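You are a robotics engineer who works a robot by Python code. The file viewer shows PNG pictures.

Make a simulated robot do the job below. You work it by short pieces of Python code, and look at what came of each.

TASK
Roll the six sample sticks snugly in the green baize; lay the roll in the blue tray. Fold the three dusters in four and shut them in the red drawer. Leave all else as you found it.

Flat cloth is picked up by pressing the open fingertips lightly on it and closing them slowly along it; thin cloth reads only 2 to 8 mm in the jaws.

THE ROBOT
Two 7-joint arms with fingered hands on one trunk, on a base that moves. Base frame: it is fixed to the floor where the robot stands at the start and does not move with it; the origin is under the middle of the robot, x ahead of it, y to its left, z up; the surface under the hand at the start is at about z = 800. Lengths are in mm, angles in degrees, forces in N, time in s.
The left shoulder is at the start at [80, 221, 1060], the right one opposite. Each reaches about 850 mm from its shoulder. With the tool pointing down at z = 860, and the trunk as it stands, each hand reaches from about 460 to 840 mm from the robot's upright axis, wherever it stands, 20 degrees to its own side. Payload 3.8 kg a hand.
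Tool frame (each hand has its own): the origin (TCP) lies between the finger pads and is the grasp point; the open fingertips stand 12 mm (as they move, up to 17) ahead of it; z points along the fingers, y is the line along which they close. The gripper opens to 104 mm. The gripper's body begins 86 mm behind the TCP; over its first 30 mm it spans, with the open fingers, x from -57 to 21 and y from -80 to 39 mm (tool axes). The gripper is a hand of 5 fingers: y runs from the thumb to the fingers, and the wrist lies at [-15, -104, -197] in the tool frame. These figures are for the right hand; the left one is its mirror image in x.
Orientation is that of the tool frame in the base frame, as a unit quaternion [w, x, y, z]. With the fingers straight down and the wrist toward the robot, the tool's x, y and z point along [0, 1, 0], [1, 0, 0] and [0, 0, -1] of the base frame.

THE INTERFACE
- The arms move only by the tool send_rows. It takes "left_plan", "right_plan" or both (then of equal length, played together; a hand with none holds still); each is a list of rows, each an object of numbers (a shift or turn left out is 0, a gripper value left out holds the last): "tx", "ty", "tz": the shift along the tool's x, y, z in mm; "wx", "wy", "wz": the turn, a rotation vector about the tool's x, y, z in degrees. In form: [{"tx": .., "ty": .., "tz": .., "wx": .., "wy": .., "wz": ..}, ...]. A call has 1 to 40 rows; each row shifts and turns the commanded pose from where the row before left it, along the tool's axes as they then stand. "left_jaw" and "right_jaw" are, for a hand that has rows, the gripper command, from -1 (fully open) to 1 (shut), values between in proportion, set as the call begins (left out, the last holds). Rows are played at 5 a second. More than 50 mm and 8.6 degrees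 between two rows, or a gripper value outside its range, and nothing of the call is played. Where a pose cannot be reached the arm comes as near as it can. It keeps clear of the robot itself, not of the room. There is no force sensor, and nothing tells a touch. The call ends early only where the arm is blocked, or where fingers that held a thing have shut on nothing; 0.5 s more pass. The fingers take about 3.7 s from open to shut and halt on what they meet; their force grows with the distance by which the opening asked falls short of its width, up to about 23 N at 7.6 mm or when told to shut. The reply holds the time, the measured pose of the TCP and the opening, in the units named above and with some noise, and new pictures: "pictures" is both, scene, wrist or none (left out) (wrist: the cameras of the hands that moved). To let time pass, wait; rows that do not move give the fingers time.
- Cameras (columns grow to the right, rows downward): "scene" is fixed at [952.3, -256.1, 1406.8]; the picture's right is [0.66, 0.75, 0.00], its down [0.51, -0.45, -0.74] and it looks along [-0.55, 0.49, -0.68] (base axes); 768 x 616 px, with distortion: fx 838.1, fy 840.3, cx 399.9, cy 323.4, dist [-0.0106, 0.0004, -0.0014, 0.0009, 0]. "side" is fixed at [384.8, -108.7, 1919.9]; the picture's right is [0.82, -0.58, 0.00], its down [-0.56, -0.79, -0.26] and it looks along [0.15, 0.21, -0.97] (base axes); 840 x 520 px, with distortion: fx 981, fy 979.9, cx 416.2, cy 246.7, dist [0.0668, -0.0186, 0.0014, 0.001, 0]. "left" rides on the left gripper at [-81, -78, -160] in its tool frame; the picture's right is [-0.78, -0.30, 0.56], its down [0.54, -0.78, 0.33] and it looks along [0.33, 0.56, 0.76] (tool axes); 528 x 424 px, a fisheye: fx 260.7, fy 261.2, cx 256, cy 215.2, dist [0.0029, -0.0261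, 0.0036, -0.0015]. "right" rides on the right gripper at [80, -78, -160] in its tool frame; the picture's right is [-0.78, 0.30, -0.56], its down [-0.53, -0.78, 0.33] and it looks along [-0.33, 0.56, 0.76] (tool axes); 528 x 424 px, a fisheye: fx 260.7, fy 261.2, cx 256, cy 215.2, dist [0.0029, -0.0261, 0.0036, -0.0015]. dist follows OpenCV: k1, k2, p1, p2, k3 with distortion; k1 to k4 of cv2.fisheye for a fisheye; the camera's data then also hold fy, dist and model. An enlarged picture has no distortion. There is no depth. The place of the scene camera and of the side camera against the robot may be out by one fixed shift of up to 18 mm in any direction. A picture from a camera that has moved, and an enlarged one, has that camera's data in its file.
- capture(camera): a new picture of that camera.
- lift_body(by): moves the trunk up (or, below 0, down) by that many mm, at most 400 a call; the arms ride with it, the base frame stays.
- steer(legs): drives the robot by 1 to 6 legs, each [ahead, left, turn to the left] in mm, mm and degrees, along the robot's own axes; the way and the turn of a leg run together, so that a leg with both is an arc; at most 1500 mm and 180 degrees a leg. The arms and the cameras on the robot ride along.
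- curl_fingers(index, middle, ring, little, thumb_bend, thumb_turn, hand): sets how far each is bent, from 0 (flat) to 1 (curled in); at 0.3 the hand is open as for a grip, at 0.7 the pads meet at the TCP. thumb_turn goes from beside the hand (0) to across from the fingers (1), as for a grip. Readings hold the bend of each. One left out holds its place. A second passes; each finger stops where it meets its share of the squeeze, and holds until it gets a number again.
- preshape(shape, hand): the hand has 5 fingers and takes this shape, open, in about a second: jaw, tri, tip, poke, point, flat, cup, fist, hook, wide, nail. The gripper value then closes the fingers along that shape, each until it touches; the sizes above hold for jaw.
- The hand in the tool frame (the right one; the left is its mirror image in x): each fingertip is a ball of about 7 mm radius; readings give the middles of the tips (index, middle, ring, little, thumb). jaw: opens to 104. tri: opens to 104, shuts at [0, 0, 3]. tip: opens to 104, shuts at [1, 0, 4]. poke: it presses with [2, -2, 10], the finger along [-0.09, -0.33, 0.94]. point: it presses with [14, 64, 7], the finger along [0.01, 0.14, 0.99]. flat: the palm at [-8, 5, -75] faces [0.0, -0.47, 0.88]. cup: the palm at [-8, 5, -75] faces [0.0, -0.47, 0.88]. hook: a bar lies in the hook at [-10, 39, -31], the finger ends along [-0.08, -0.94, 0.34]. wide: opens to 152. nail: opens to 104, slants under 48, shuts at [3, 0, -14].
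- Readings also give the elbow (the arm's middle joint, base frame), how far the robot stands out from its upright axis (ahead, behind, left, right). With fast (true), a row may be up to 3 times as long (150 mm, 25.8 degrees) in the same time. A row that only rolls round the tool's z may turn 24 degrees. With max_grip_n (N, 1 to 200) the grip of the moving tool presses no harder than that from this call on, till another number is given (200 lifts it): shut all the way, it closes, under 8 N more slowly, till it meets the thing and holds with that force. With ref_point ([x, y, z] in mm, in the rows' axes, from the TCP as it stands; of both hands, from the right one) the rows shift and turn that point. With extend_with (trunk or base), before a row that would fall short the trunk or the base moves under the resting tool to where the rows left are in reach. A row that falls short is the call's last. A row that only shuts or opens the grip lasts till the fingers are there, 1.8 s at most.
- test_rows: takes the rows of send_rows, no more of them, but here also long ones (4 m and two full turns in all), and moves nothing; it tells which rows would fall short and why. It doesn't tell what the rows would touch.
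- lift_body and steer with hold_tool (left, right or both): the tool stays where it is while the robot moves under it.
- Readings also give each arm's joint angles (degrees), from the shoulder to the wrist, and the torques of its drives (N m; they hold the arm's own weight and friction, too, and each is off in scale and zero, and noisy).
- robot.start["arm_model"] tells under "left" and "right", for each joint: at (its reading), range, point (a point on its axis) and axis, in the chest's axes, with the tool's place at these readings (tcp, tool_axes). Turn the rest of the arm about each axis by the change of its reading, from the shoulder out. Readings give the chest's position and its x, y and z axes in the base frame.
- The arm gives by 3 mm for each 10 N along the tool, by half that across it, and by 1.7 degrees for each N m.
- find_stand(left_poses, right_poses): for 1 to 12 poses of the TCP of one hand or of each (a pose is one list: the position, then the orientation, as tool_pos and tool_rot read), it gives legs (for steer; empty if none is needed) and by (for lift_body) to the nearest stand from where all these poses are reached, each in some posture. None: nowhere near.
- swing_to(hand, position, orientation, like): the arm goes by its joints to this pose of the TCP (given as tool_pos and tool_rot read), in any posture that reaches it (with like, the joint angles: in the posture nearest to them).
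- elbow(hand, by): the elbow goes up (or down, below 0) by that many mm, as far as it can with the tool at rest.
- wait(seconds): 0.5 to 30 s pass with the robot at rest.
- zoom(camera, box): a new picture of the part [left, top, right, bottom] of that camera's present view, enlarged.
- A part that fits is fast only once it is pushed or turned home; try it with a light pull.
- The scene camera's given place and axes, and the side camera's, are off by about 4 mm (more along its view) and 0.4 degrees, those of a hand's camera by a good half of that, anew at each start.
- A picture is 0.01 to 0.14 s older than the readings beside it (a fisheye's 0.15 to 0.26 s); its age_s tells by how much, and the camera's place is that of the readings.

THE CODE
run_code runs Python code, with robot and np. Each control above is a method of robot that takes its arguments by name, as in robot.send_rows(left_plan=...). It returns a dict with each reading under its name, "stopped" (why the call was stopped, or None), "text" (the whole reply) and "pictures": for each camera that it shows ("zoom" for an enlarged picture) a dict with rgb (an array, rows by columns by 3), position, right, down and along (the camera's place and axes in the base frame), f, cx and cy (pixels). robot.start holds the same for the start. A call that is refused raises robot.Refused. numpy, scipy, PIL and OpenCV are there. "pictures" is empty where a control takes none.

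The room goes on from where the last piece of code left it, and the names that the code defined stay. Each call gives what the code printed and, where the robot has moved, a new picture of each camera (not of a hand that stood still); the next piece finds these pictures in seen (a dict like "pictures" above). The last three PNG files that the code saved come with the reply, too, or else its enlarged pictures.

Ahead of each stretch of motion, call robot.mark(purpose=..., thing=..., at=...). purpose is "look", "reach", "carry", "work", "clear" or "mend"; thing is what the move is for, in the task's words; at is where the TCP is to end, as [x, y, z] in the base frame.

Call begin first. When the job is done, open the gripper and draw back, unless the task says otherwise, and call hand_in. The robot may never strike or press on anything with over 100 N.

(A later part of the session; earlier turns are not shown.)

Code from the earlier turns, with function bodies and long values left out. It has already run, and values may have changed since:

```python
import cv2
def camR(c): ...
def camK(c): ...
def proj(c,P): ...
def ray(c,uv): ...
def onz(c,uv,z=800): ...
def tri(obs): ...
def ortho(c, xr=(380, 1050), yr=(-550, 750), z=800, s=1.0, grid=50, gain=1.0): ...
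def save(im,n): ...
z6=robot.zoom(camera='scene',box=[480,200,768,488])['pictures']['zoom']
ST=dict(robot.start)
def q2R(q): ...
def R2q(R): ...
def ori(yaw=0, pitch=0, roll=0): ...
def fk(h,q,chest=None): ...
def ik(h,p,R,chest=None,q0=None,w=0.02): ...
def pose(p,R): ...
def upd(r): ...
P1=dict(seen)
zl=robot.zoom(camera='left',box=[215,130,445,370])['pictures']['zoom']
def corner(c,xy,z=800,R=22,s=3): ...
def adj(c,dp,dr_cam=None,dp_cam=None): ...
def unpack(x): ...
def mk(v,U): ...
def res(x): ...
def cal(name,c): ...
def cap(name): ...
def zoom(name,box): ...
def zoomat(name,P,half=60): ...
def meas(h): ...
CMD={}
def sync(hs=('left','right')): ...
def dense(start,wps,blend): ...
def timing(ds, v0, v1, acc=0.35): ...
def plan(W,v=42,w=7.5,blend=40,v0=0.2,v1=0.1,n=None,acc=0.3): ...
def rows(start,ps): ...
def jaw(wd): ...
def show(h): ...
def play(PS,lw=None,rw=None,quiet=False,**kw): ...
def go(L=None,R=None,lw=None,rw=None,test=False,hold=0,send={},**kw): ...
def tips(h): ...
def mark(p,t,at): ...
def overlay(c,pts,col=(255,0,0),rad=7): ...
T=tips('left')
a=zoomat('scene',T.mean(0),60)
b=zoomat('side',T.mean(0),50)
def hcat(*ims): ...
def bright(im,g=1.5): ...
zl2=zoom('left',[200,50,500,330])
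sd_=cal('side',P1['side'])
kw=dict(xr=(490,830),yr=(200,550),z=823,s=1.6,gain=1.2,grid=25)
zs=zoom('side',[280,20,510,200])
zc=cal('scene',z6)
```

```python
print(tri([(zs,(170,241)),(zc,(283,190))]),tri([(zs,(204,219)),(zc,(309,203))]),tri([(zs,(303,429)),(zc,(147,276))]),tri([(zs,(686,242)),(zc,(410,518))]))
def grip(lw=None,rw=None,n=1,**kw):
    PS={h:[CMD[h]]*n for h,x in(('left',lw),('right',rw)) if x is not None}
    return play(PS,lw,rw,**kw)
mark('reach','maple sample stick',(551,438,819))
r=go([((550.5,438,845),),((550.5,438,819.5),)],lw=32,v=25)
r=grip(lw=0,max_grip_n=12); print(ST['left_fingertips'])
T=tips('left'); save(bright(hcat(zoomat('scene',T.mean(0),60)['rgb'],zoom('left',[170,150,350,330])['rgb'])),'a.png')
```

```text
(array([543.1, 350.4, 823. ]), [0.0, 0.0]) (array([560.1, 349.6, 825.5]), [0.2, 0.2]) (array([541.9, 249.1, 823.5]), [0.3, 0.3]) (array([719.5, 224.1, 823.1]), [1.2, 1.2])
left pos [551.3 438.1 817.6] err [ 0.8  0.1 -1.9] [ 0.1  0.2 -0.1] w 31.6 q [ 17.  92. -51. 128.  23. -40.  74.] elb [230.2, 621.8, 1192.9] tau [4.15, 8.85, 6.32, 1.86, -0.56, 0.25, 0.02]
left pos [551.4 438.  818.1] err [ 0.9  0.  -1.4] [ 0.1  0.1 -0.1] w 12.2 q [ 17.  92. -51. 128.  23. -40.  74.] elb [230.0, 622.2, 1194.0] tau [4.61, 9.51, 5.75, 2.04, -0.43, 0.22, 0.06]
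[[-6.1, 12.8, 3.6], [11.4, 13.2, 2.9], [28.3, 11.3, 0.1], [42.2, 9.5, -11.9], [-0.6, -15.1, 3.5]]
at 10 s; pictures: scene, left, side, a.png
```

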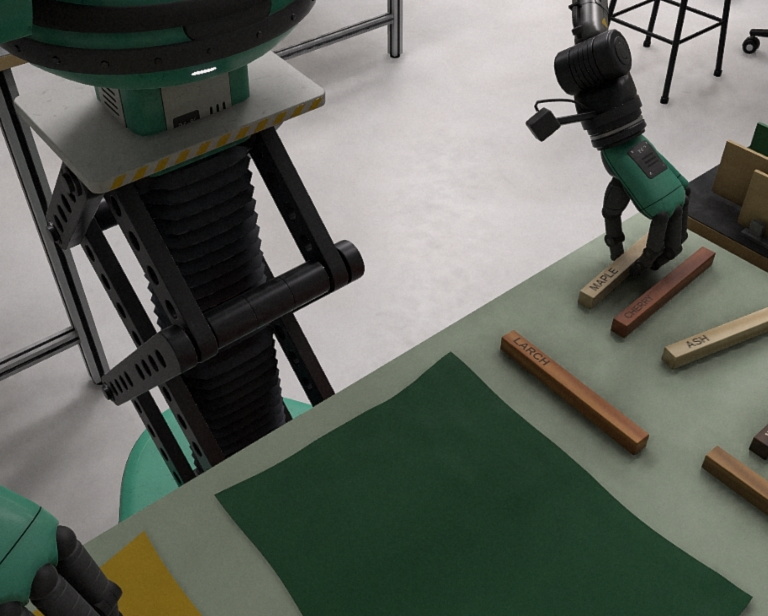

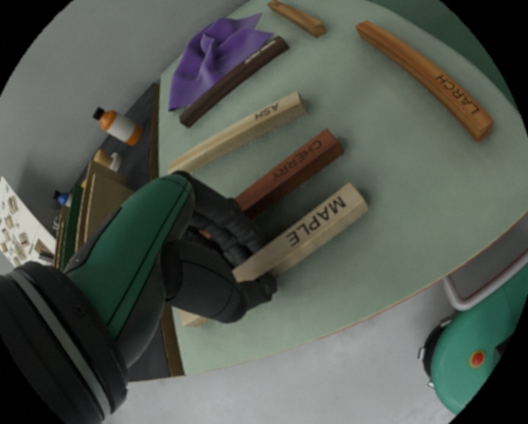

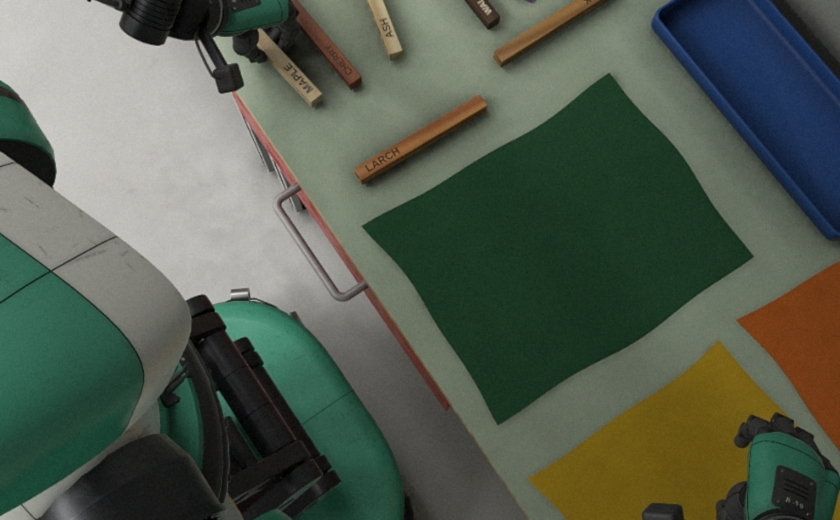

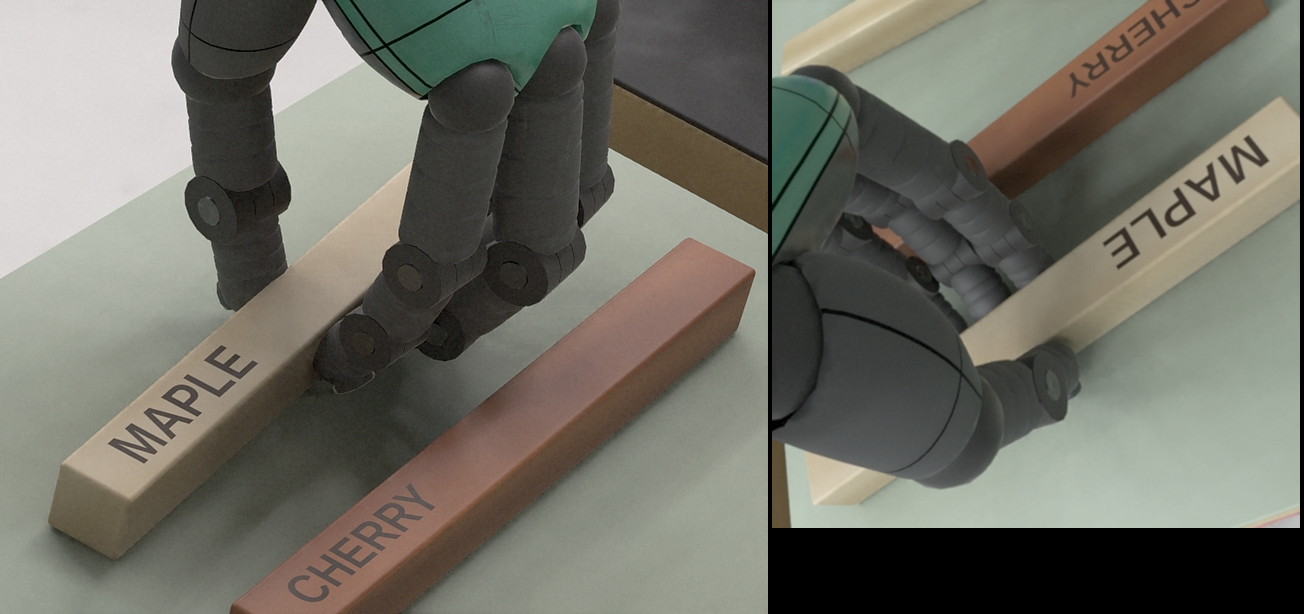

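```python
CMD['left']=(CMD['left'][0]+[0.8,0.1,-1.5],CMD['left'][1]); CMD['right']=(CMD['right'][0]+[1.2,0.4,-0.9],CMD['right'][1])
kw=dict(xr=(500,640),yr=(330,550),z=823.5,s=2.5,gain=1.2,grid=20)
zh=zoom('left',[150,130,400,380])
save(hcat(ortho(zh,**{**kw,'z':822}),ortho(zoomat('scene',(550,440,820),70),**kw),ortho(zoomat('side',(550,400,820),70),**kw)),'a.png')
```

```text
at 10 s; pictures: a.png
```

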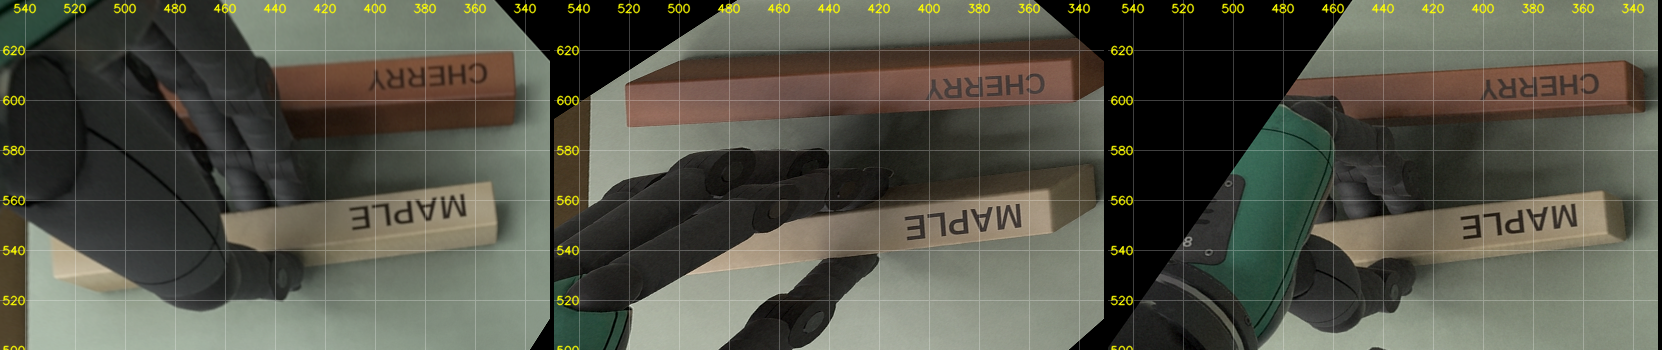

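```python
mark('carry','maple sample stick',(698,36,821))
r=go([((553,436,875),),((690,50,880),ori(-6)),((698,36,833),ori(-6))],blend=45)
def bview(z,xr=(640,830),yr=(-90,160),hand='left',s=2.2,name='a.png'):
    kw=dict(xr=xr,yr=yr,z=z,s=s,gain=1.4,grid=20); P=(np.mean(xr),np.mean(yr),z)
    ims=[ortho(zoomat('side',P,125),**kw),ortho(zoomat('scene',P,150),**kw)]
    if hand: ims.append(ortho(zoom(hand,[120,90,420,390]),**kw))
    save(hcat(*ims),name)
bview(838.5)
```

```text
left pos [698.1  35.8 834.5] err [ 0.1 -0.2  1.5] [-0.  -0.2  0.1] w 12.5 q [ 51.   8. -65.  84.  13. -77.  58.] elb [425.1, 342.9, 1007.8] tau [11.87, -3.63, 5.98, 5.85, -0.76, 0.46, 0.07]
at 13 s; pictures: scene, left, side, a.png
```

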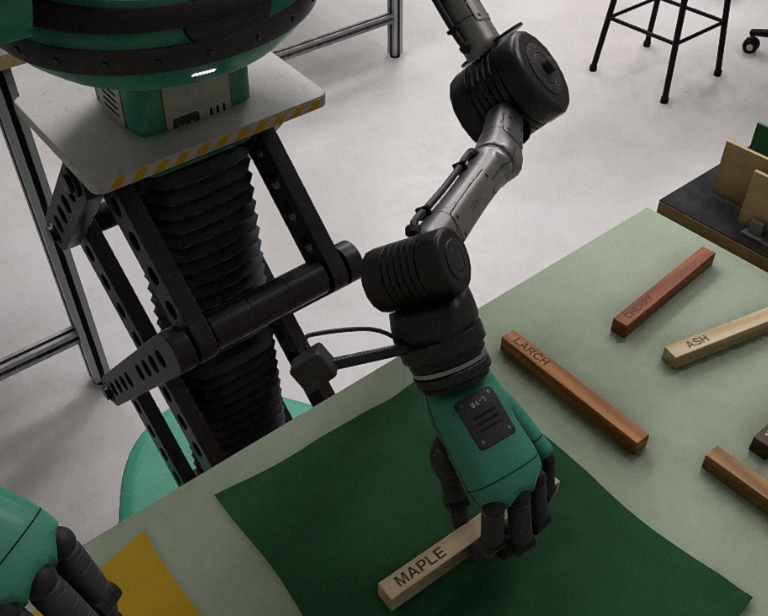

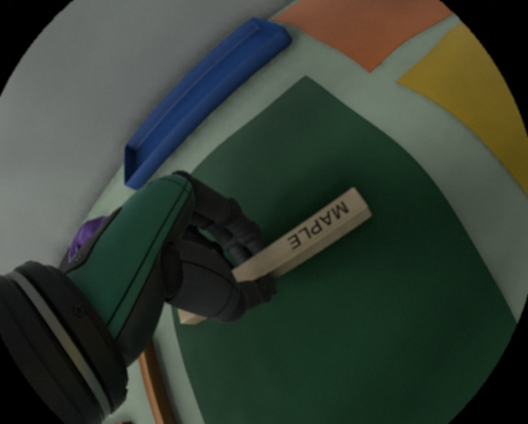

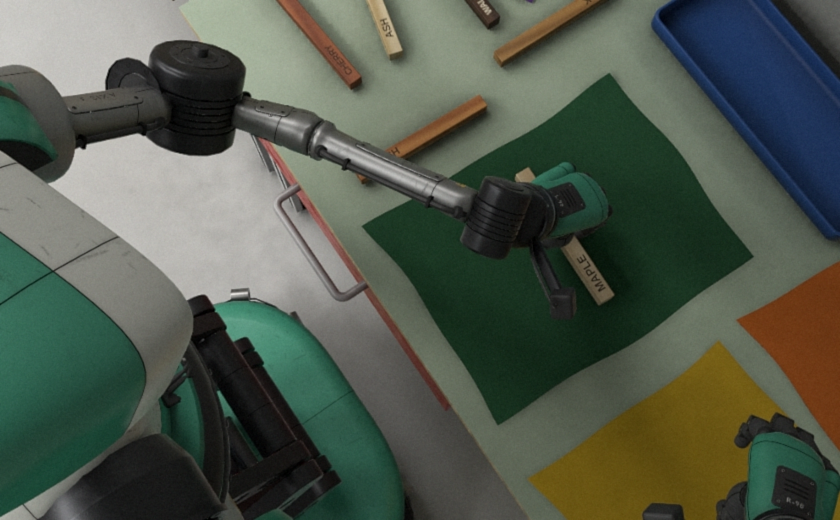

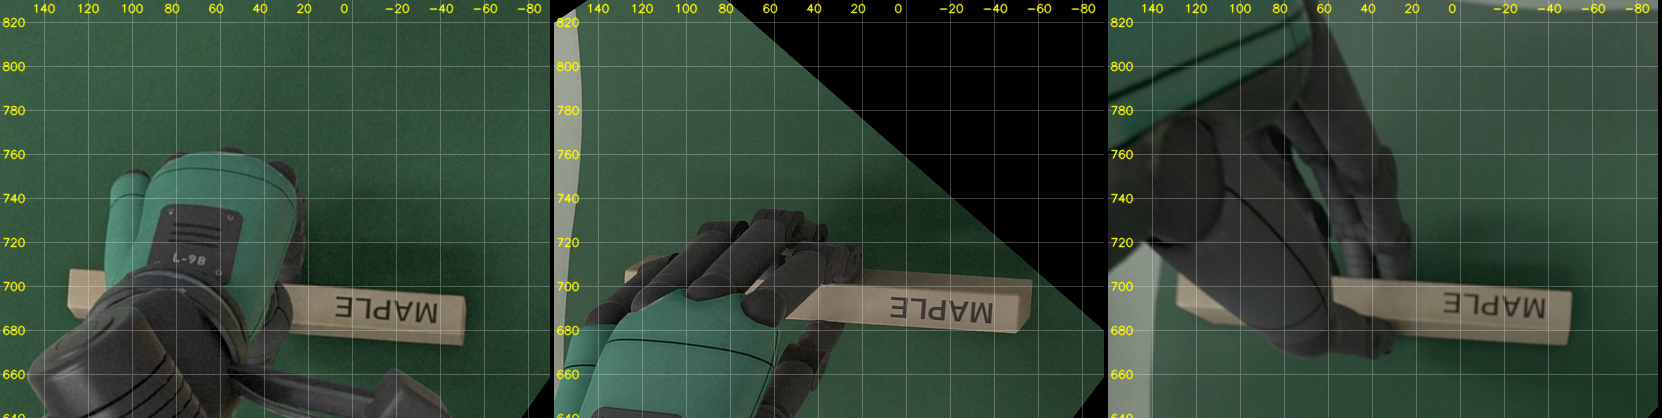

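```python
r=go([((698,36,819.5),ori(-3.5))],v=15)
mark('clear','maple sample stick',(698,36,860)); r=grip(lw=30)
mark('reach','cherry sample stick',(606,430,840))
r=go([((697,38,875),),((610,420,880),ori(0)),((606,430,842),ori(0))],blend=45)
bview(825.5,hand=None)
kw=dict(xr=(560,700),yr=(330,550),z=823.5,s=2.5,gain=1.2,grid=20)
T=tips('left')
def handview(z=822,R=70,h='left'):
    p=meas(h)[0]; c=zoom(h,[130,110,400,380]); k=dict(xr=(p[0]-R-30,p[0]+R+30),yr=(p[1]-R-30,p[1]+R+30),z=z,s=2.2,gain=1.2,grid=20)
    im=ortho(c,**k)
    for t in list(tips(h))+[p]: cv2.circle(im,(int((k['yr'][1]-t[1])*2.2),int((k['xr'][1]-t[0])*2.2)),15 if t is not p else 3,(255,0,0),1,cv2.LINE_AA)
    return im
save(handview(),'b.png')
```

```text
left pos [698.3  36.3 820.5] err [0.3 0.3 1. ] [-0.1 -0.1  0. ] w 12.2 q [ 50.   7. -65.  82.  11. -77.  60.] elb [422.1, 338.0, 1003.9] tau [11.7, -3.76, 5.56, 5.89, -0.73, 0.47, 0.07]
left pos [698.1  36.2 820.8] err [0.1 0.2 1.3] [-0.1 -0.1 -0.1] w 30.2 q [ 50.   7. -65.  82.  11. -77.  60.] elb [422.1, 338.0, 1003.9] tau [12.15, -4.26, 5.36, 5.61, -0.66, 0.35, 0.06]
left pos [605.7 430.5 841.9] err [-0.3  0.5 -0.1] [-0.1 -0.1  0. ] w 30.7 q [ 21.  83. -44. 121.  37. -45.  57.] elb [245.0, 617.0, 1156.1] tau [6.68, 7.91, 7.25, 2.33, -0.51, 0.3, 0.07]
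at 19 s; pictures: scene, left, side, a.png, b.png
```

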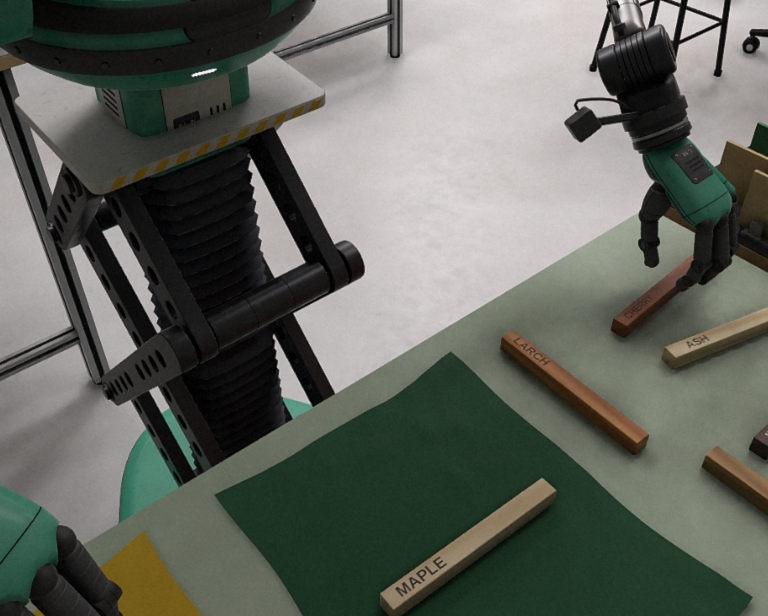

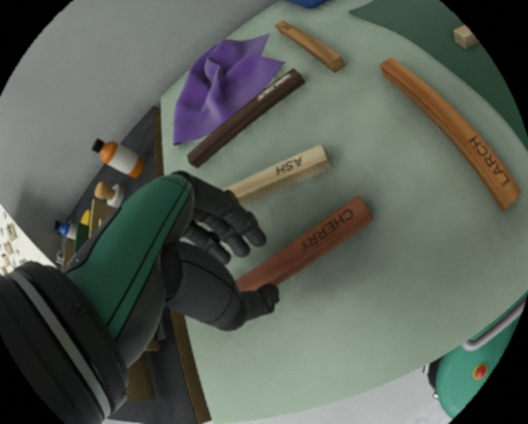

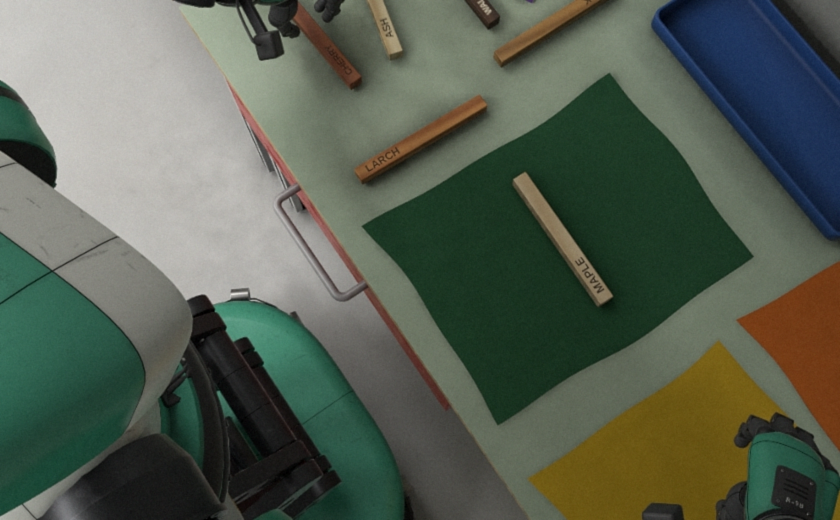

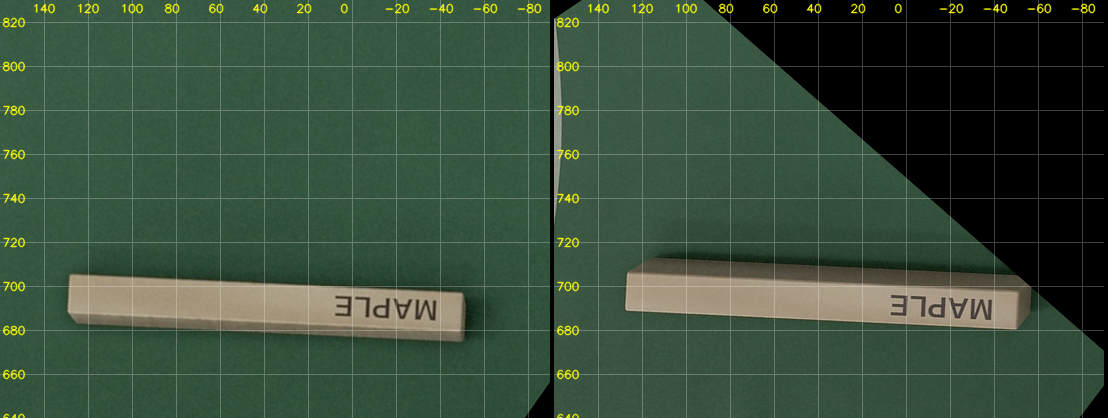

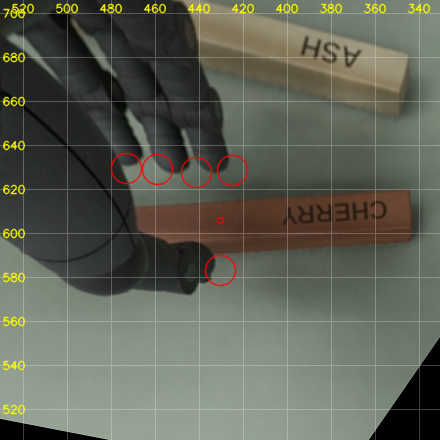

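```python
r=go([((606,430,818.5),)],v=20,send=dict(quiet=True)); r=grip(lw=0)
mark('carry','cherry sample stick',(736,35,821))
r=go([((607,428,875),),((730,48,882),ori(-4)),((736,35,845),ori(-4))],blend=45)
bview(ST['left_tool_pos'][2]+4)
```

```text
left pos [606.3 430.1 819.2] err [0.3 0.1 0.7] [-0.1 -0.1  0. ] w 13.0 q [ 20.  80. -45. 119.  34. -44.  57.] elb [247.0, 613.0, 1141.0] tau [5.86, 9.07, 6.94, 2.19, -0.39, 0.48, 0.05]
left pos [735.6  35.2 845.9] err [-0.4  0.2  0.9] [-0.2  0.1  0.2] w 12.5 q [ 54.   4. -63.  74.  15. -75.  56.] elb [439.0, 323.9, 1025.1] tau [12.94, -3.73, 5.35, 5.95, -0.75, 0.51, 0.08]
at 25 s; pictures: scene, left, side, a.png
```

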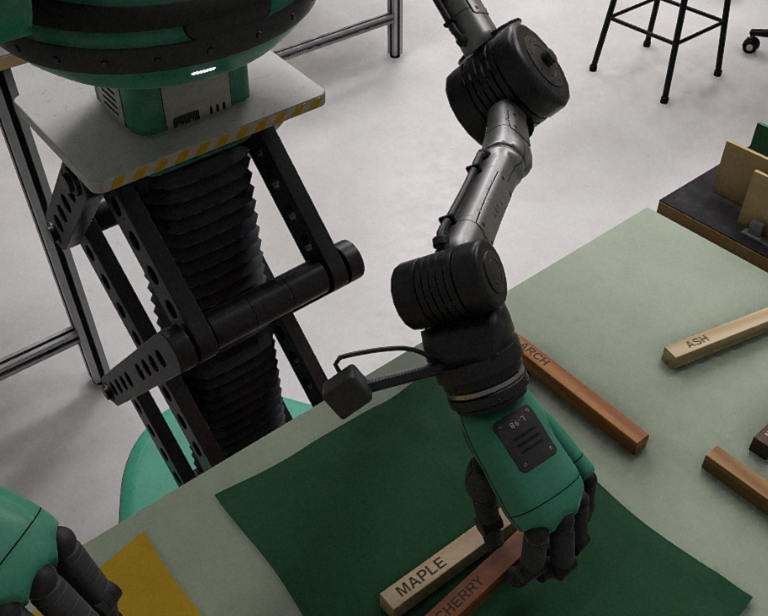

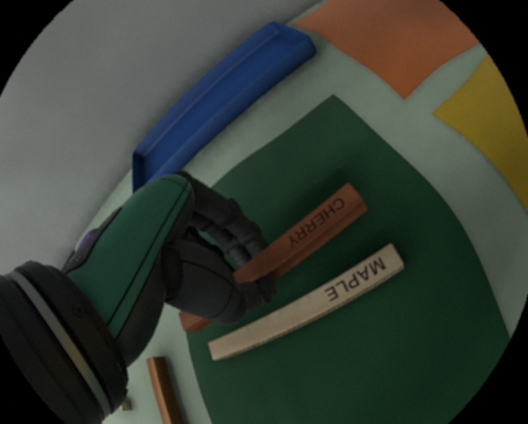

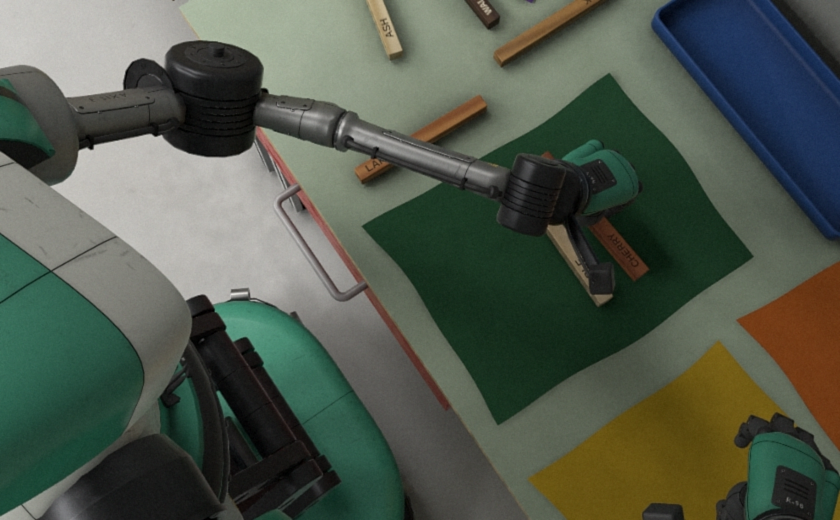

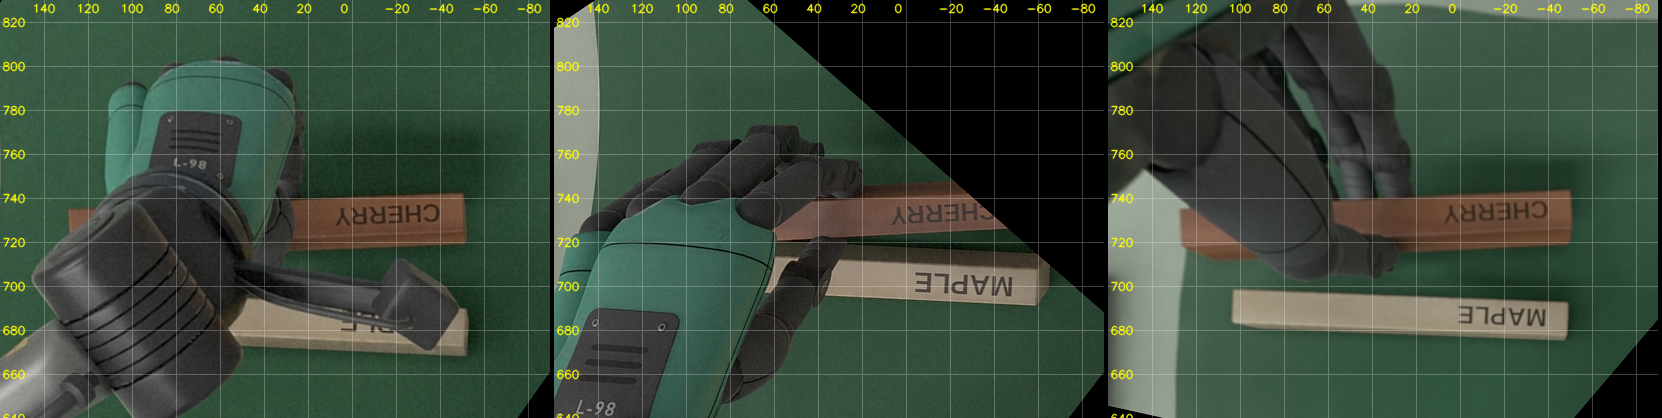

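```python
r=go([((736.5,34.5,835),ori(-8.6)),((736.5,34.5,820),)],v=15)
mark('clear','cherry sample stick',(736,35,860)); r=grip(lw=24)
mark('reach','ash sample stick',(694,429,840))
r=go([((736,36,875),),((696,418,880),ori(-19)),((694,429,842),ori(-19))],blend=45,send=dict(quiet=False))
bview(825.5,hand=None); save(handview(),'b.png')
```

```text
left pos [736.4  35.1 821. ] err [-0.1  0.6  1. ] [-0.1  0.2  0.2] w 12.5 q [ 53.   5. -64.  72.  16. -69.  52.] elb [434.0, 325.8, 1019.0] tau [12.84, -4.66, 5.26, 5.26, -0.64, 0.53, 0.06]
left pos [736.4  35.  821.1] err [-0.1  0.5  1.1] [-0.2  0.1  0.2] w 24.1 q [ 53.   5. -64.  72.  16. -69.  52.] elb [434.0, 325.8, 1019.0] tau [13.12, -4.07, 5.45, 5.66, -0.6, 0.43, 0.06]
left pos [693.7 429.6 842. ] err [-0.3  0.6  0. ] [-0.1 -0.1  0. ] w 24.4 q [ 34.  66. -43.  98.  63. -45.   8.] elb [294.1, 588.1, 1095.1] tau [8.59, 8.1, 8.14, 2.81, -0.06, 0.86, 0.0]
at 31 s; pictures: scene, left, side, a.png, b.png
```

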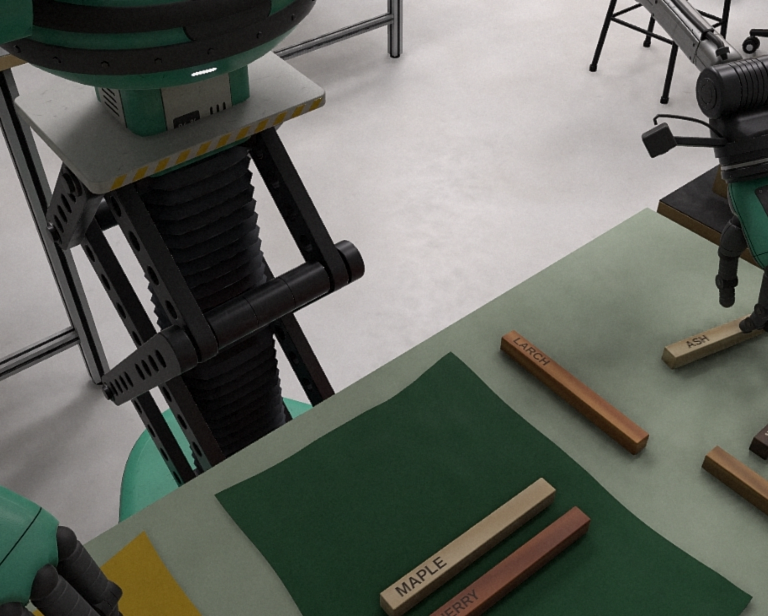

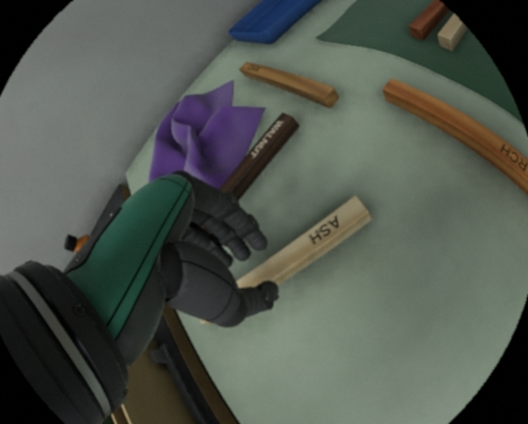

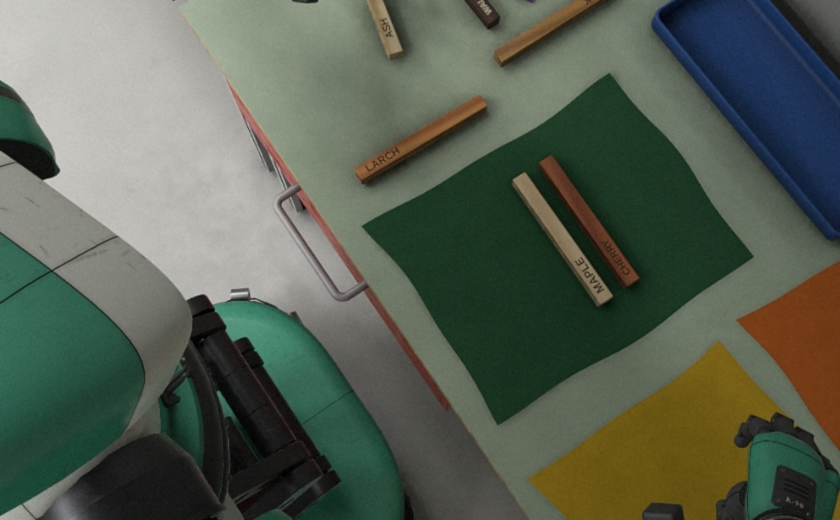

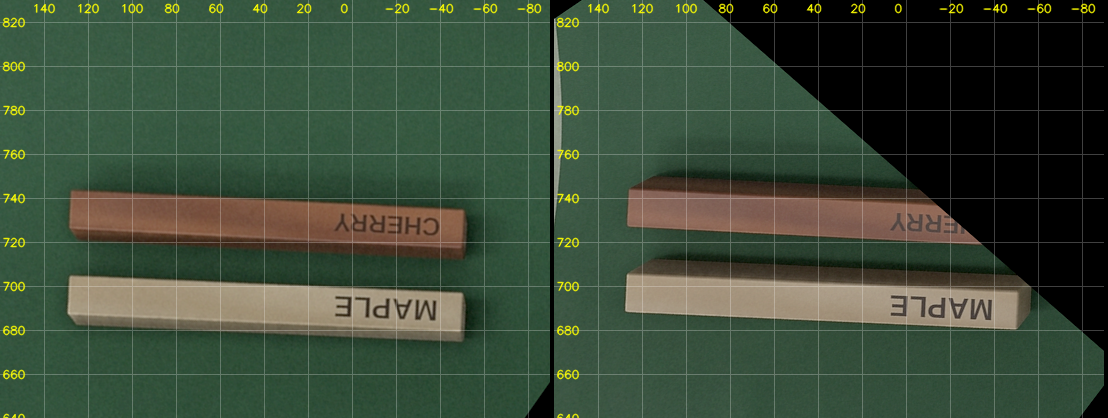

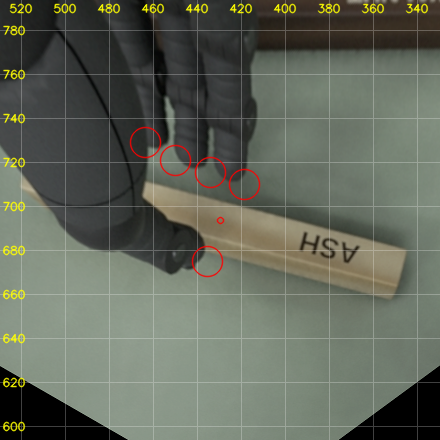

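```python
r=go([((694.5,429,818.5),)],lw=31,v=15,send=dict(quiet=True)); r=grip(lw=0)
mark('carry','ash sample stick',(774,34,821))
r=go([((695,427,875),),((768,48,882),ori(-7)),((774,34,845),ori(-7))],blend=45)
bview(ST['left_tool_pos'][2]+4)
```

```text
left pos [694.3 429.9 818.5] err [-0.2  0.9  0. ] [-0.1 -0.1  0. ] w 12.8 q [ 33.  64. -44.  96.  62. -43.   7.] elb [296.1, 583.0, 1085.2] tau [8.97, 7.43, 7.73, 3.02, -0.11, 0.72, 0.1]
left pos [773.8  34.3 845.2] err [-0.2  0.3  0.2] [-0.  -0.2  0. ] w 12.2 q [ 58.   1. -61.  63.  18. -68.  49.] elb [450.0, 305.9, 1040.9] tau [13.9, -3.53, 5.16, 5.79, -0.66, 0.55, 0.1]
at 37 s; pictures: scene, left, side, a.png
```

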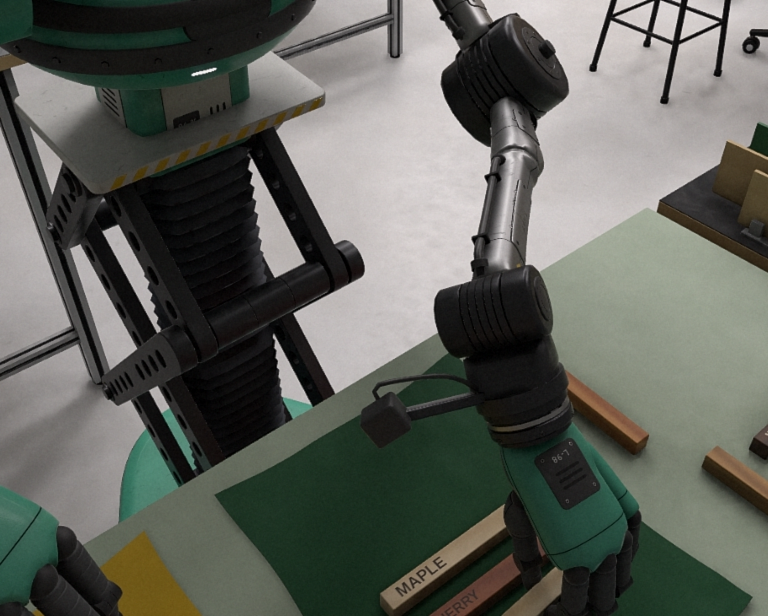

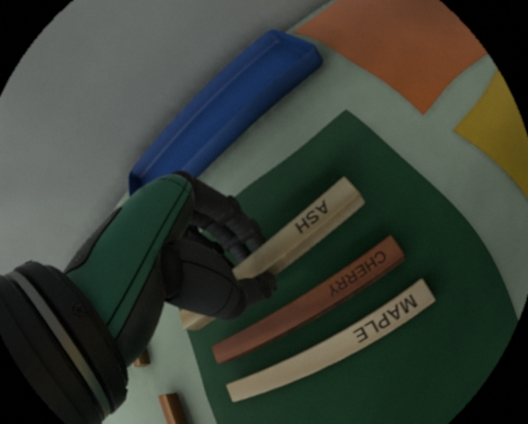

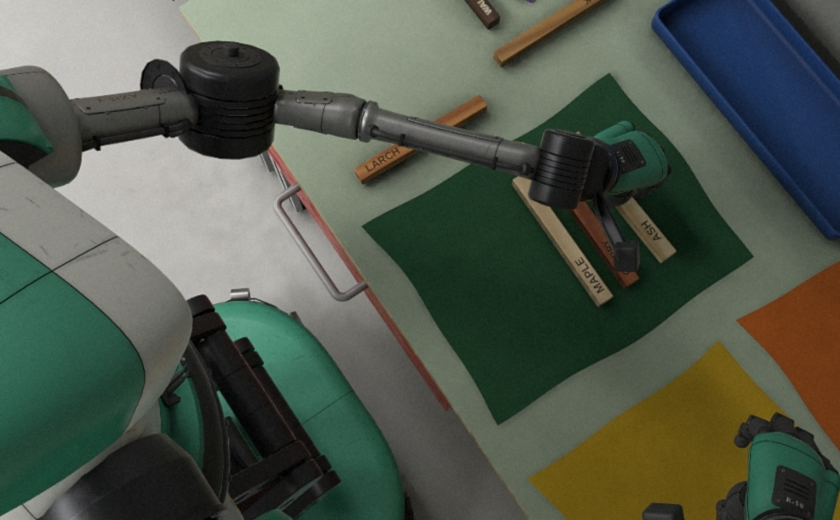

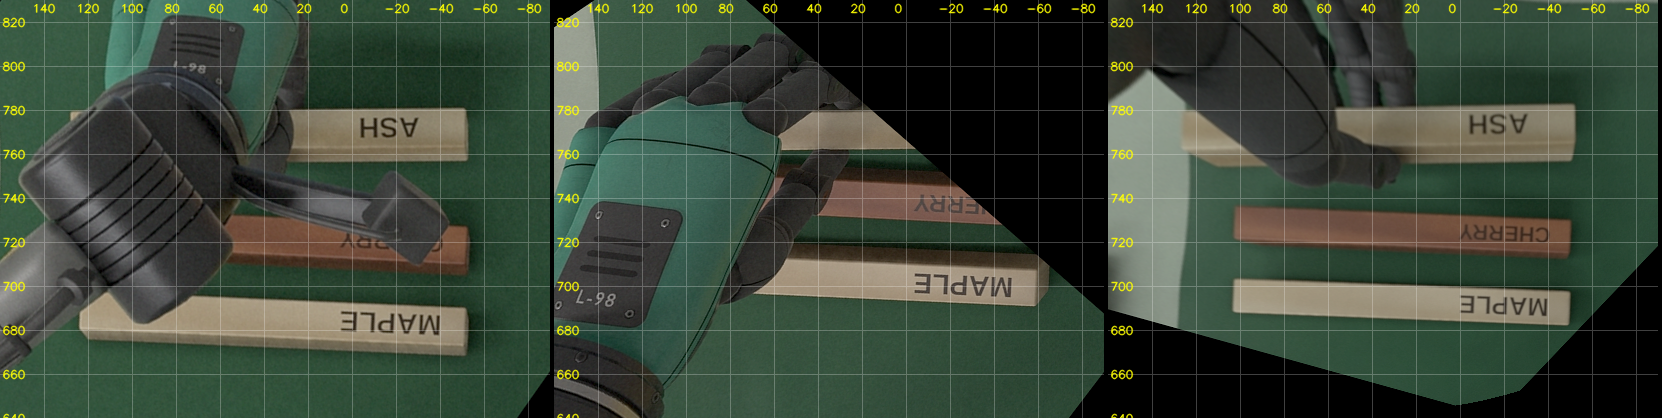

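```python
r=go([((772,34,835),ori(-10)),((772,34,820.5),)],v=15)
mark('clear','ash sample stick',(772,34,860)); r=grip(lw=24)
mark('reach','larch sample stick',(633,232,840))
r=go([((772,35,870),),((640,225,885),ori(-97)),((633,232,842),ori(-97))],blend=40,w=8.2)
bview(825.5,hand=None); save(handview(),'b.png')
```

```text
left pos [771.9  34.7 821.1] err [-0.1  0.7  0.6] [-0.  -0.2  0. ] w 12.2 q [ 57.   1. -62.  61.  18. -64.  46.] elb [444.8, 306.0, 1034.0] tau [13.85, -4.32, 5.02, 5.92, -0.6, 0.6, 0.06]
left pos [772.   34.8 821.3] err [0.  0.8 0.8] [-0.  -0.2  0. ] w 21.8 q [ 57.   1. -62.  61.  18. -64.  46.] elb [445.1, 307.0, 1034.2] tau [14.3, -4.04, 4.82, 5.63, -0.46, 0.47, 0.05]
left pos [632.5 232.6 841.1] err [-0.5  0.6 -0.9] [-0.2  0.  -0.2] w 22.0 q [ 48.  42. -53.  89.  91. -74. -66.] elb [380.0, 507.9, 1048.8] tau [11.61, 2.51, 6.99, 3.81, 0.61, 0.35, 0.06]
at 43 s; pictures: scene, left, side, a.png, b.png
```

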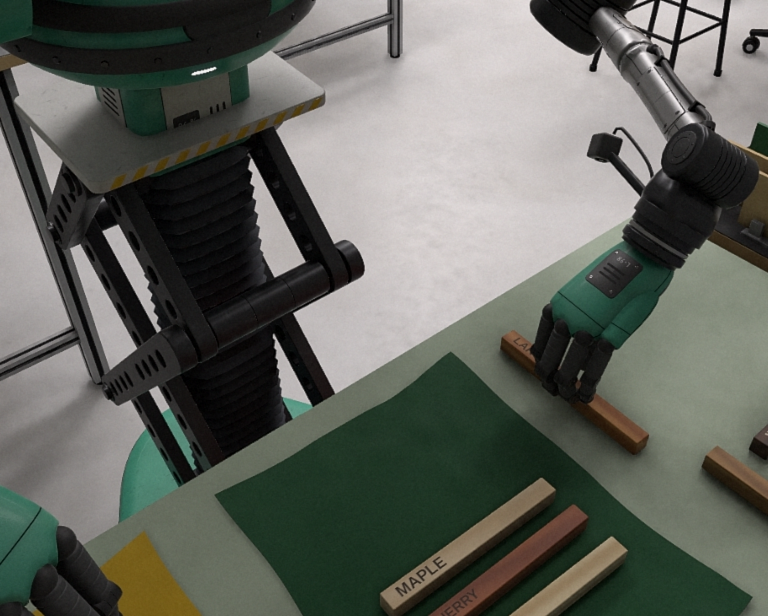

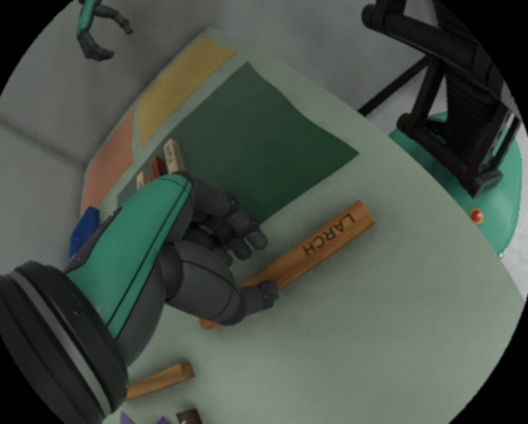

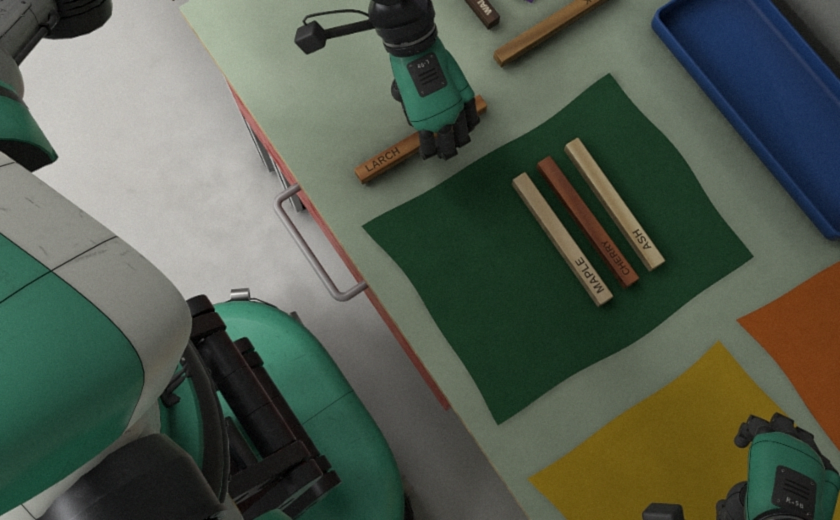

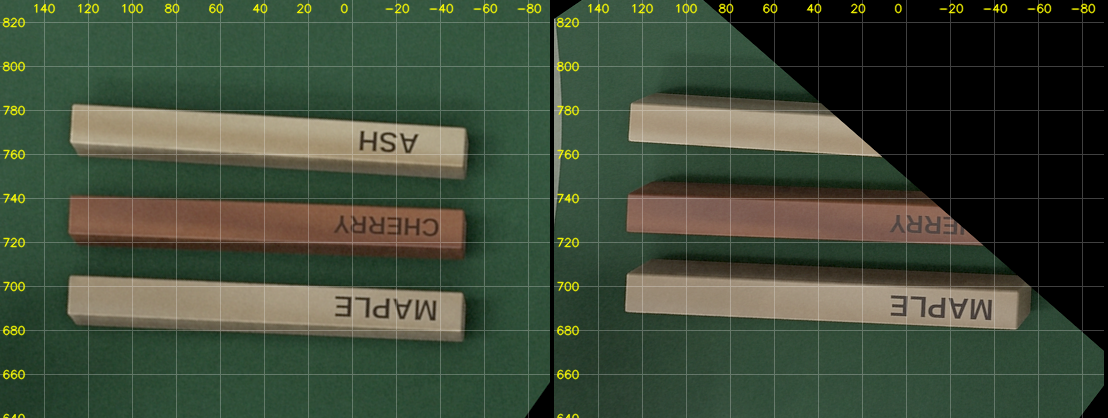

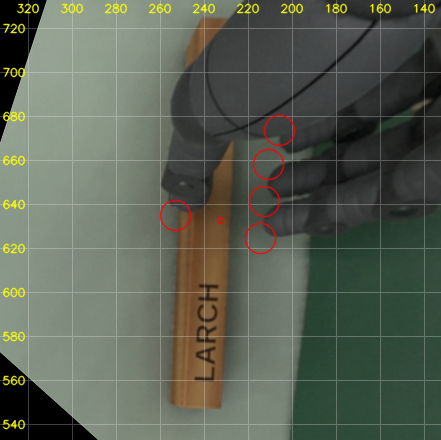

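```python
r=go([((634,233.5,819),)],lw=31,v=15,send=dict(quiet=True)); r=grip(lw=0)
mark('carry','larch sample stick',(697,36,838))
r=go([((634,232,875),),((694,48,890),ori(-8)),((697,36,852),ori(-8))],blend=40,w=8.2)
bview(ST['left_tool_pos'][2]+4)
```

```text
left pos [634.6 234.1 818.9] err [ 0.6  0.6 -0.1] [-0.2  0.  -0.2] w 13.3 q [ 47.  41. -54.  86.  90. -72. -68.] elb [379.1, 503.1, 1042.1] tau [11.47, 2.32, 7.13, 4.18, 0.67, 0.33, 0.07]
left pos [697.3  37.  852.2] err [0.3 1.  0.2] [-0.2  0.  -0.1] w 11.3 q [ 51.   9. -64.  86.  15. -78.  55.] elb [427.0, 346.9, 1012.0] tau [11.91, -3.7, 6.01, 5.88, -0.67, 0.5, 0.03]
at 49 s; pictures: scene, left, side, a.png
```

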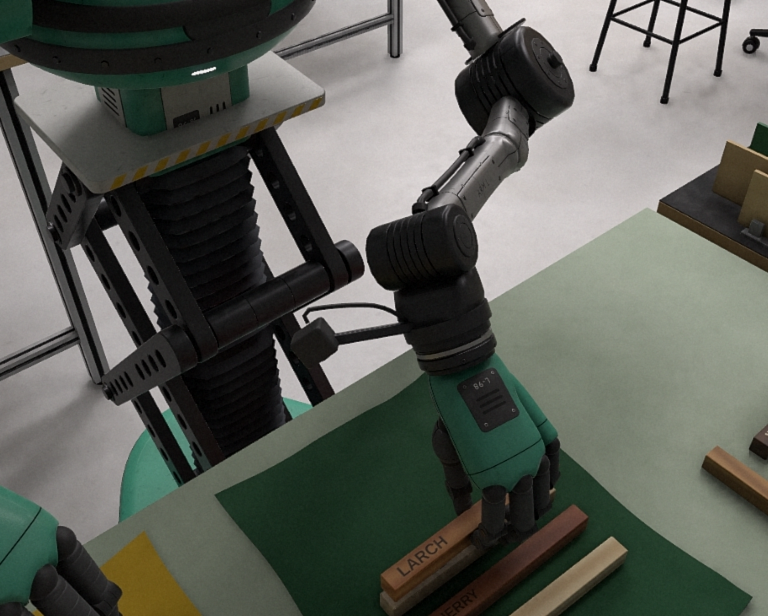

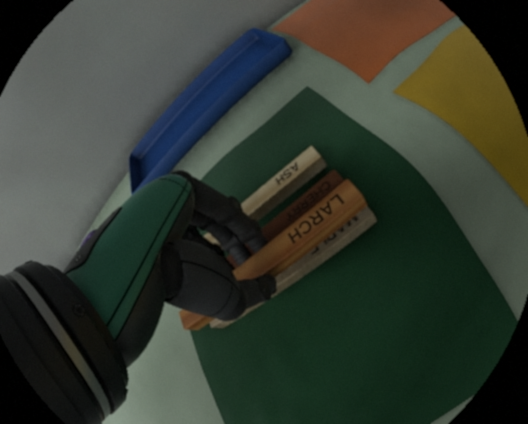

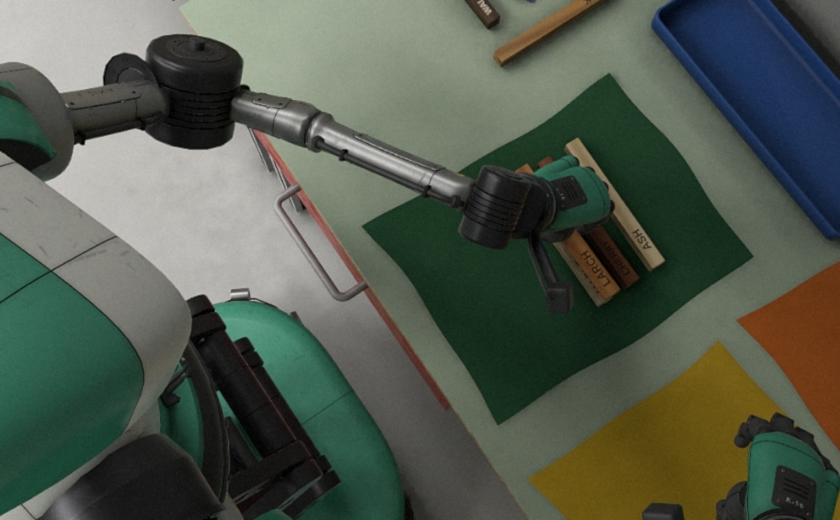

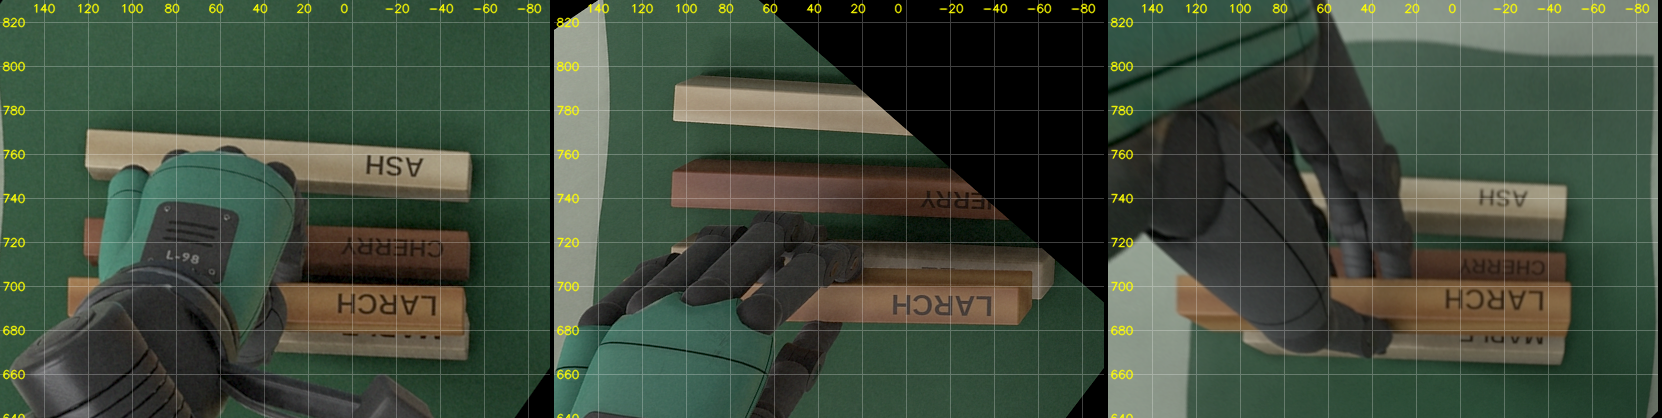

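```python
r=go([((696.5,36,846),ori(-9.3)),((696.5,36,837),)],v=12)
mark('clear','larch sample stick',(697,36,870)); r=grip(lw=26)
mark('reach','walnut sample stick',(795,397,850))
r=go([((696,37,890),),((785,385,895),ori(-5)),((793,396,862),ori(-5))],blend=40)
bview(842,hand=None); save(hcat(handview(),bright(zoom('left',[150,80,400,330])['rgb'],1.3)),'b.png')
```

```text
left pos [696.5  36.6 838.3] err [0.  0.6 1.3] [-0.1 -0.1  0.1] w 10.4 q [ 51.  10. -65.  85.  15. -76.  55.] elb [426.9, 350.0, 1011.1] tau [11.56, -3.89, 5.47, 5.25, -0.75, 0.35, 0.07]
left pos [696.3  36.3 837.8] err [-0.2  0.3  0.8] [-0.2  0.   0.1] w 22.9 q [ 51.  10. -65.  85.  15. -76.  55.] elb [426.0, 350.1, 1011.1] tau [12.07, -3.68, 5.66, 5.38, -0.62, 0.44, 0.05]
left pos [792.3 397.3 861.6] err [-0.7  1.3 -0.4] [-0.1  0.1 -0.3] w 22.9 q [ 49.  45. -44.  80.  47. -58.  20.] elb [376.1, 520.8, 1058.9] tau [12.92, 3.96, 6.75, 3.81, -0.27, 0.73, -0.01]
at 55 s; pictures: scene, left, side, a.png, b.png
```

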